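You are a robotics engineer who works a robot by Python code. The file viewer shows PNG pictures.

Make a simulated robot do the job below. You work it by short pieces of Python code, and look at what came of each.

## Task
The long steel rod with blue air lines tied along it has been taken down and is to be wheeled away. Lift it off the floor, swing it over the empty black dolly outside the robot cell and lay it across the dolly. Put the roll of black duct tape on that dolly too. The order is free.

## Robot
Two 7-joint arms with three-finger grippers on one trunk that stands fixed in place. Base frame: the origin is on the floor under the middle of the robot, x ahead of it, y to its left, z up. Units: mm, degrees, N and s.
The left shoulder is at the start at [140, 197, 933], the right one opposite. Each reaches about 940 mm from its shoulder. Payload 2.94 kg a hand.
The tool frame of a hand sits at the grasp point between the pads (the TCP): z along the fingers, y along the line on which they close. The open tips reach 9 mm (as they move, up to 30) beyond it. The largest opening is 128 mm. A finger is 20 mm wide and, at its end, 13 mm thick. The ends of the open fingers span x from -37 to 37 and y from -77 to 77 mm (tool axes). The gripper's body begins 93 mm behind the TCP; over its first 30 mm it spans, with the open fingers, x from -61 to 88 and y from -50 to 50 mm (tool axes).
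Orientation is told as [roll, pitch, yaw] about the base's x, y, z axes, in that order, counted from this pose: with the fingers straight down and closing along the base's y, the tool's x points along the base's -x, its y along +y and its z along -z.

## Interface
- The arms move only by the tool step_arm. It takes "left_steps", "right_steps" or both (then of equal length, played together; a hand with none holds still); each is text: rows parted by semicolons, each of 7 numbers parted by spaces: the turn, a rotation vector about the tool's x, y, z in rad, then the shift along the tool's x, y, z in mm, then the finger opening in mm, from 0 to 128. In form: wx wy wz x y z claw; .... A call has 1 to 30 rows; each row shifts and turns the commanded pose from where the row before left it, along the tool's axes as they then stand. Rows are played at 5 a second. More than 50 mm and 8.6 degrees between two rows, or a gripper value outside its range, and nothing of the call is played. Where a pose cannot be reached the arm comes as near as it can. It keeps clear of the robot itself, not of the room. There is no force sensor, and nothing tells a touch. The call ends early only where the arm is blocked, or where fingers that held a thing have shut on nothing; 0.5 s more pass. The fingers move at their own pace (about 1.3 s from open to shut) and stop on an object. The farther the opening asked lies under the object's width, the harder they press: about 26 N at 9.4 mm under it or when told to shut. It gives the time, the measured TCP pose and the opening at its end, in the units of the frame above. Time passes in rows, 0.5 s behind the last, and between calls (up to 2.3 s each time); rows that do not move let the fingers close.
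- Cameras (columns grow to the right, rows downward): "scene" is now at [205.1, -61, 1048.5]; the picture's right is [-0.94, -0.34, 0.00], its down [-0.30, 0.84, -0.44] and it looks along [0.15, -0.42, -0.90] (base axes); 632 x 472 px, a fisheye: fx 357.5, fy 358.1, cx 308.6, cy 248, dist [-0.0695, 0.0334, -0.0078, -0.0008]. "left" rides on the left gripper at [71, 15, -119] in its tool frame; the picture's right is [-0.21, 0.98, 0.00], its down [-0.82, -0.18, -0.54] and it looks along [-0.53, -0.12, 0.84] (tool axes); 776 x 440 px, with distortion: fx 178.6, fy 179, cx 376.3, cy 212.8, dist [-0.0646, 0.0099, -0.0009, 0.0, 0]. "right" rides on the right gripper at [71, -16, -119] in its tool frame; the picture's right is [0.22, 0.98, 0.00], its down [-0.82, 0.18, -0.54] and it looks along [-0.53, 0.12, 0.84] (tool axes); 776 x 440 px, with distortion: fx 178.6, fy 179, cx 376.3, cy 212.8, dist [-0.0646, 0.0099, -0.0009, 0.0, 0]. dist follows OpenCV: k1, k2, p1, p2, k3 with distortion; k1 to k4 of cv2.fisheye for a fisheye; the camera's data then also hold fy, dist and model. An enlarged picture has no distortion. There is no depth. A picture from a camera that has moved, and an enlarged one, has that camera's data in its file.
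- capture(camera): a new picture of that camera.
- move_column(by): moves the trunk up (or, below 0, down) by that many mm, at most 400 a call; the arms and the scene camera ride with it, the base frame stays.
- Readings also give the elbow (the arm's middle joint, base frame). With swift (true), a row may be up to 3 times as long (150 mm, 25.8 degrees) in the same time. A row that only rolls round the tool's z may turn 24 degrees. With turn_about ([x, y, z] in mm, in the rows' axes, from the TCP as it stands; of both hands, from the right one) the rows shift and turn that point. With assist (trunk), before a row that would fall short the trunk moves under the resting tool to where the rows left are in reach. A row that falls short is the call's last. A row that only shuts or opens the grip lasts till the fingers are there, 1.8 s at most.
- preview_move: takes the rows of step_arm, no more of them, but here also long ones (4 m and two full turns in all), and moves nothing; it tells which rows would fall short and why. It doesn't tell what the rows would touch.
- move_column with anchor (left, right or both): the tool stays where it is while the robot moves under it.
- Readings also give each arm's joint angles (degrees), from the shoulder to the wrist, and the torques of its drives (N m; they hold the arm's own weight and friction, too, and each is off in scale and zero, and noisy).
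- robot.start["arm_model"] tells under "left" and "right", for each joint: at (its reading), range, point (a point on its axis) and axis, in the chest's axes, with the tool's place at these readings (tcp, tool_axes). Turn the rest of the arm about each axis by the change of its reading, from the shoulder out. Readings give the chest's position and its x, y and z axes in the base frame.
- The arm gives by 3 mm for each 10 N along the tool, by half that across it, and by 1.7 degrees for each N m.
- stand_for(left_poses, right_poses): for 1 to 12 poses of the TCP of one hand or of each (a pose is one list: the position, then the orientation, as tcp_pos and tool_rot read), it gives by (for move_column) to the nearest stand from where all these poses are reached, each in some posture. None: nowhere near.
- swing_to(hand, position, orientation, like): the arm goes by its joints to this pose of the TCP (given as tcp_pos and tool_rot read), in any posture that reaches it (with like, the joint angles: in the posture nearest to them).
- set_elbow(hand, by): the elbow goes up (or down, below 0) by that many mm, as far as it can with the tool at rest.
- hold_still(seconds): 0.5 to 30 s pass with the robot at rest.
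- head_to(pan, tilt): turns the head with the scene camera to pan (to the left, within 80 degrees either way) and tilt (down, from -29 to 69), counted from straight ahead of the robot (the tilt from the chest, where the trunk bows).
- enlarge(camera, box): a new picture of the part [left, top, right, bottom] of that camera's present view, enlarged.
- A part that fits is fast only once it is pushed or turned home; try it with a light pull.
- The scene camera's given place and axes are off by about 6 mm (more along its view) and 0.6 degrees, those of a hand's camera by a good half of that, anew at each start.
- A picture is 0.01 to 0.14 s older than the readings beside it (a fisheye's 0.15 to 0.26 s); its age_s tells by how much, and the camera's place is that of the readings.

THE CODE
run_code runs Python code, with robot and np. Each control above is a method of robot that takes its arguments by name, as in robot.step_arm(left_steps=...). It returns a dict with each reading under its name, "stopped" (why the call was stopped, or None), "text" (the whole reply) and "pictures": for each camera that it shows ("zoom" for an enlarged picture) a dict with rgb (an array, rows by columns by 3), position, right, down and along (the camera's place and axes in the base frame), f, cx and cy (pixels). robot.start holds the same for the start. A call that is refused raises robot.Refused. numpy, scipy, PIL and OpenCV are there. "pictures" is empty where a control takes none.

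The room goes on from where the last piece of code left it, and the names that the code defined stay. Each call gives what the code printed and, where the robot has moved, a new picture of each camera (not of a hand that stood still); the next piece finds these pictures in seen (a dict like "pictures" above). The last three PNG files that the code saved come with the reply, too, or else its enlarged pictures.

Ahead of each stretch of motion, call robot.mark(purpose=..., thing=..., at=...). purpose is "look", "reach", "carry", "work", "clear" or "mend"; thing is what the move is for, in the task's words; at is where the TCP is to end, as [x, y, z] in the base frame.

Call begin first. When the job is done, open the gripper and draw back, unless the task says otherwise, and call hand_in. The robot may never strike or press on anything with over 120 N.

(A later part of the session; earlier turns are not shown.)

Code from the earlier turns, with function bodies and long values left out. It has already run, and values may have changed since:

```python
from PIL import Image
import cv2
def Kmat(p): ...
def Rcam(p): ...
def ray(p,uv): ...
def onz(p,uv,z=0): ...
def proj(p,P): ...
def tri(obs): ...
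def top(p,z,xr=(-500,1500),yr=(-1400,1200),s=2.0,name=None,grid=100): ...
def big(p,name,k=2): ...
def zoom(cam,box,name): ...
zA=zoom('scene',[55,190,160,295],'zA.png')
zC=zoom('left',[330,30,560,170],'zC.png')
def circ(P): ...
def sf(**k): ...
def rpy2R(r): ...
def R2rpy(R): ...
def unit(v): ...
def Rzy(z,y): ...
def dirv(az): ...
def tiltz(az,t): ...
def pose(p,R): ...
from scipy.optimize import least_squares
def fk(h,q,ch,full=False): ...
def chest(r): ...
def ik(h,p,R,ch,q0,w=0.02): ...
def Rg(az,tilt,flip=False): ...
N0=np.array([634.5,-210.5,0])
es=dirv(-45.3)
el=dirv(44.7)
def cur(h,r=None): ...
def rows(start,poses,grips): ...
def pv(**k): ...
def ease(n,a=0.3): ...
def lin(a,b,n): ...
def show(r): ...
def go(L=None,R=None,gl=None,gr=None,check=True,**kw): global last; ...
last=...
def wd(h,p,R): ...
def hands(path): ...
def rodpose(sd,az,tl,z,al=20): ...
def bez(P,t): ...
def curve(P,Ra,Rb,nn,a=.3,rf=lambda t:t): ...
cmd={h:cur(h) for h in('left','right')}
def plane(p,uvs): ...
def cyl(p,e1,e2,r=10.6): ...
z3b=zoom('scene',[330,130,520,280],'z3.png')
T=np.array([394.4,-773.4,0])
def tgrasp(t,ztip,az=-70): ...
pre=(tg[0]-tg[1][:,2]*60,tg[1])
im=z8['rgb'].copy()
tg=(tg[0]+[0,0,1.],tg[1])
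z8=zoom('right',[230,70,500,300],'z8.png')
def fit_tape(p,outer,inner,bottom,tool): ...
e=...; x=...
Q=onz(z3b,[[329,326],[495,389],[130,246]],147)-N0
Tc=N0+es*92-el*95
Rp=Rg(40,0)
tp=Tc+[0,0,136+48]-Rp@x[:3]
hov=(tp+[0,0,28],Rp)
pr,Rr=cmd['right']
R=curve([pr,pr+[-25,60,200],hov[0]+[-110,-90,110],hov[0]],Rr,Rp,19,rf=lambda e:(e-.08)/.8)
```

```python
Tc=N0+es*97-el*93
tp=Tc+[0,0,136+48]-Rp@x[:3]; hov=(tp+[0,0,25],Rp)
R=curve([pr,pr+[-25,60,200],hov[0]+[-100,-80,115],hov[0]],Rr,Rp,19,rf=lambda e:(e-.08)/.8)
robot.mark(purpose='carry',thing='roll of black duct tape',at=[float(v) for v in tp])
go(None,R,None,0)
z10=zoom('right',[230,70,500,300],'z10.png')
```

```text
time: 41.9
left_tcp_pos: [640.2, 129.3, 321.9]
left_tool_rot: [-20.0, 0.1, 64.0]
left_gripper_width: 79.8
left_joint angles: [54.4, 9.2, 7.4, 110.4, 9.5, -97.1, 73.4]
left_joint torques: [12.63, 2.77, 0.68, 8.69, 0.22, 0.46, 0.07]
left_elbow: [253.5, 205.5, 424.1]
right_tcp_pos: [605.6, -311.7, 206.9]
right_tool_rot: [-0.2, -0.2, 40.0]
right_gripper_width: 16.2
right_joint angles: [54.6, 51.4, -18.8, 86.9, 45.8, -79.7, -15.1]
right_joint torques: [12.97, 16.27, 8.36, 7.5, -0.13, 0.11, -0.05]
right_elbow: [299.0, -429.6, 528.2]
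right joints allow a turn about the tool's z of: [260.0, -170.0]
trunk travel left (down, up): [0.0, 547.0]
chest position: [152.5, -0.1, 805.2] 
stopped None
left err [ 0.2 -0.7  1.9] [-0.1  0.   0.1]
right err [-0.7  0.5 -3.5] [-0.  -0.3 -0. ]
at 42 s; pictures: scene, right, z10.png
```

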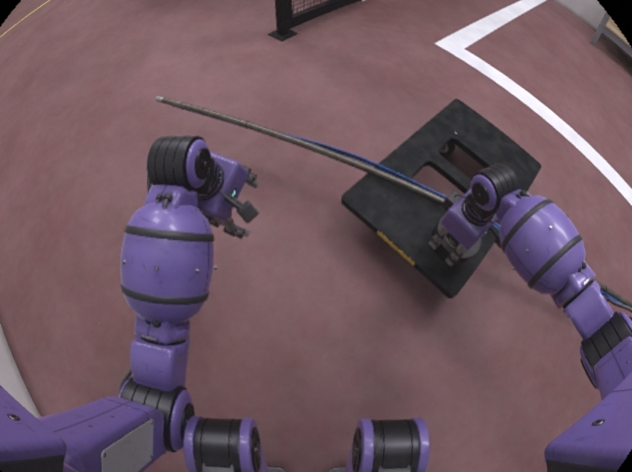

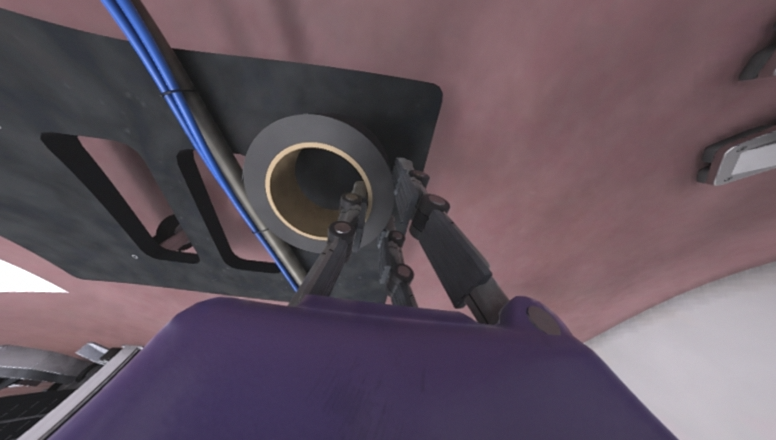

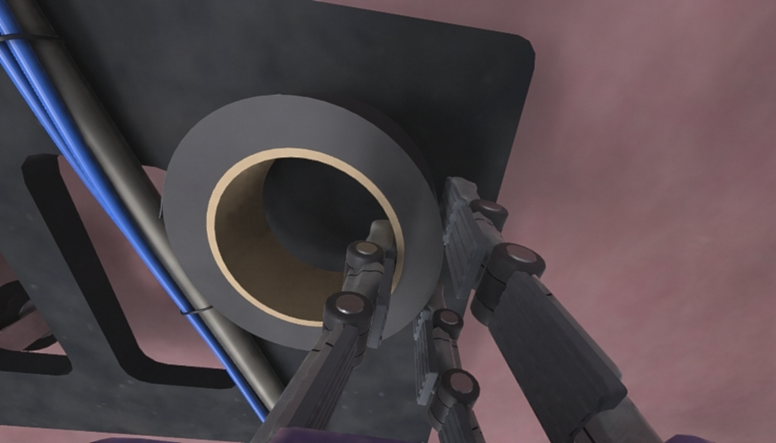

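```python
pl_=(tp+[0,0,-1.],Rp)
go(None,lin(cmd['right'],pl_,5),None,0)
if last['stopped'] is None and last['right_gripper_width']>10:
    endp=np.array([470,-370,340.])
    robot.mark(purpose='clear',thing='roll of black duct tape',at=[float(v) for v in endp])
    R=curve([pl_[0],pl_[0]+[0,0,90],pl_[0]+[0,0,150],endp],Rp,Rp,10)
    go(None,[pl_]+R,None,[46]*5+[60,70,80,80,80,80])
    z11=zoom('scene',[325,90,555,320],'z11.png')
```

```text
time: 43.1
left_tcp_pos: [640.1, 129.4, 322.2]
left_tool_rot: [-20.1, 0.2, 64.0]
left_gripper_width: 79.8
left_joint angles: [54.4, 9.2, 7.4, 110.4, 9.5, -97.1, 73.4]
left_joint torques: [13.02, 2.95, 0.59, 8.72, 0.16, 0.45, 0.08]
left_elbow: [253.5, 205.5, 424.1]
right_tcp_pos: [605.9, -311.8, 184.9]
right_tool_rot: [-0.5, 0.2, 40.0]
right_gripper_width: 16.2
right_joint angles: [55.3, 49.7, -20.1, 83.0, 44.4, -77.3, -16.2]
right_joint torques: [11.43, 14.22, 6.5, 5.23, -0.3, 0.29, -0.14]
right_elbow: [299.4, -418.3, 520.1]
right joints allow a turn about the tool's z of: [260.0, -170.0]
trunk travel left (down, up): [0.0, 547.0]
chest position: [152.1, 0.1, 805.3] 
stopped None
left err [ 0.1 -0.6  2.2] [-0.2 -0.   0.1]
right err [-0.4  0.4  0.5] [-0.5 -0.2  0. ]
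time: 46.3
left_tcp_pos: [640.1, 129.3, 322.1]
left_tool_rot: [-20.0, 0.1, 63.9]
left_gripper_width: 79.8
left_joint angles: [54.4, 9.2, 7.5, 110.5, 9.5, -97.2, 73.4]
left_joint torques: [13.0, 3.01, 0.5, 8.67, 0.05, 0.4, 0.1]
left_elbow: [253.5, 205.5, 424.1]
right_tcp_pos: [468.5, -370.3, 336.9]
right_tool_rot: [-0.2, 0.0, 40.0]
right_gripper_width: 80.5
right_joint angles: [23.0, 66.8, 5.5, 120.9, 57.1, -85.2, -7.9]
right_joint torques: [4.24, 16.1, 8.13, 5.04, 0.1, -0.09, -0.06]
right_elbow: [174.5, -522.8, 621.4]
right joints allow a turn about the tool's z of: [210.0, -180.0]
trunk travel left (down, up): [0.0, 547.0]
chest position: [152.3, 0.0, 804.7] 
stopped None
left err [ 0.1 -0.7  2.1] [-0.1  0.  -0. ]
right err [-1.5 -0.3 -3.1] [-0.2 -0.1 -0. ]
at 46 s; pictures: scene, right, z11.png
```

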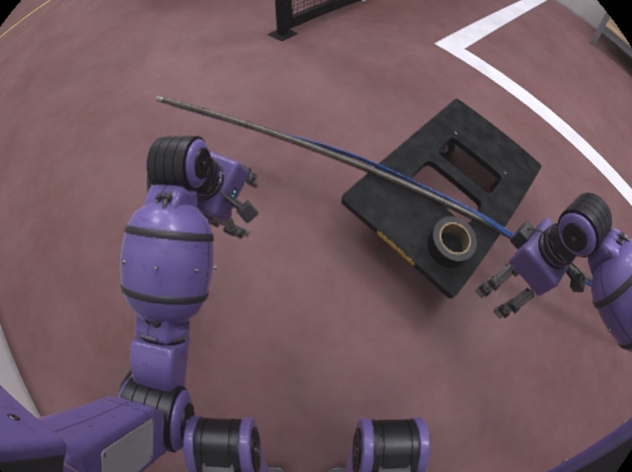

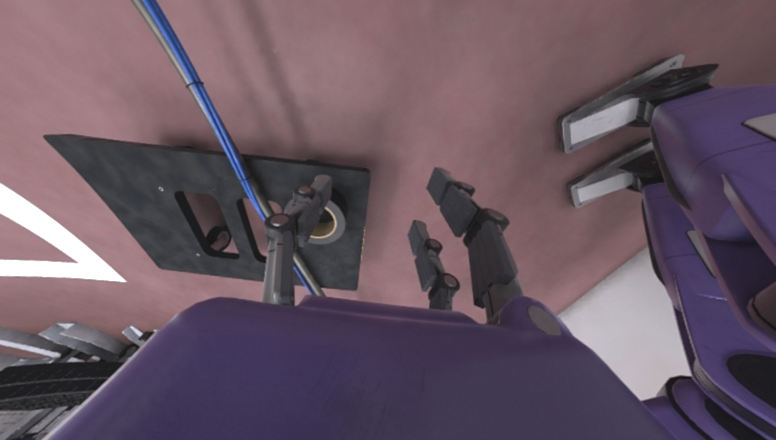

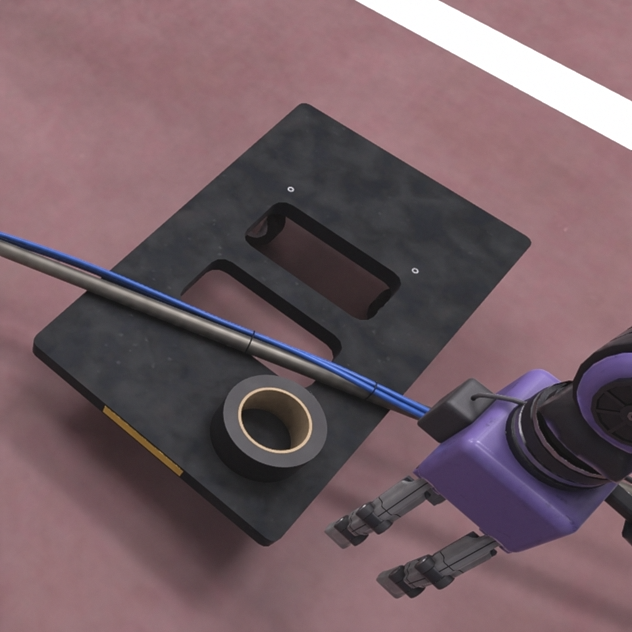

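```python
print('rivets',onz(z11,[[290.5,189],[415,270.5]],135))
E=onz(seen['scene'],[156,98],146)[0]; t1=onz(z11,[250,344],146)[0]; t2=onz(z11,[372,392],146)[0]
ax=unit(E-t2); mid=E-ax*923
print('end',E,'end-tie',np.linalg.norm(E-t2),'dir',np.degrees(np.arctan2(ax[1],ax[0])),'mid s,l',(mid-N0)@es,(mid-N0)@el)
print('end-tie at start',np.linalg.norm(onz(zA,[109,211],15)[0]-onz(zC,[210,232],15)[0]))
c,r_=circ(onz(z11,[[223,415],[272,374],[328,425],[280,468]],184)); c=np.r_[c,0]-N0; print('tape',c@es,c@el,r_)
z12=zoom('scene',[130,60,400,260],'z12.png')
```

```text
rivets [[1021.1 -457.6  135. ]
 [ 879.  -597.4  135. ]]
end [1186.8  523.8  146. ] end-tie 1128.669095626192 dir 63.85250581141239 mid s,l 169.39959862694607 37.172233283439844
end-tie at start 1117.987614773508
tape 96.60601499014491 -96.28369592742592 58.83765360287962
at 46 s; pictures: z12.png
```

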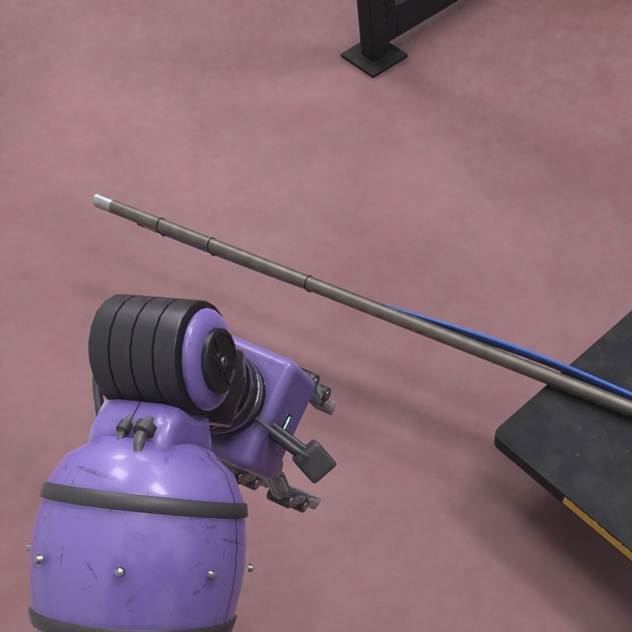

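Request:
hand_in()

```text
Handed in.
```

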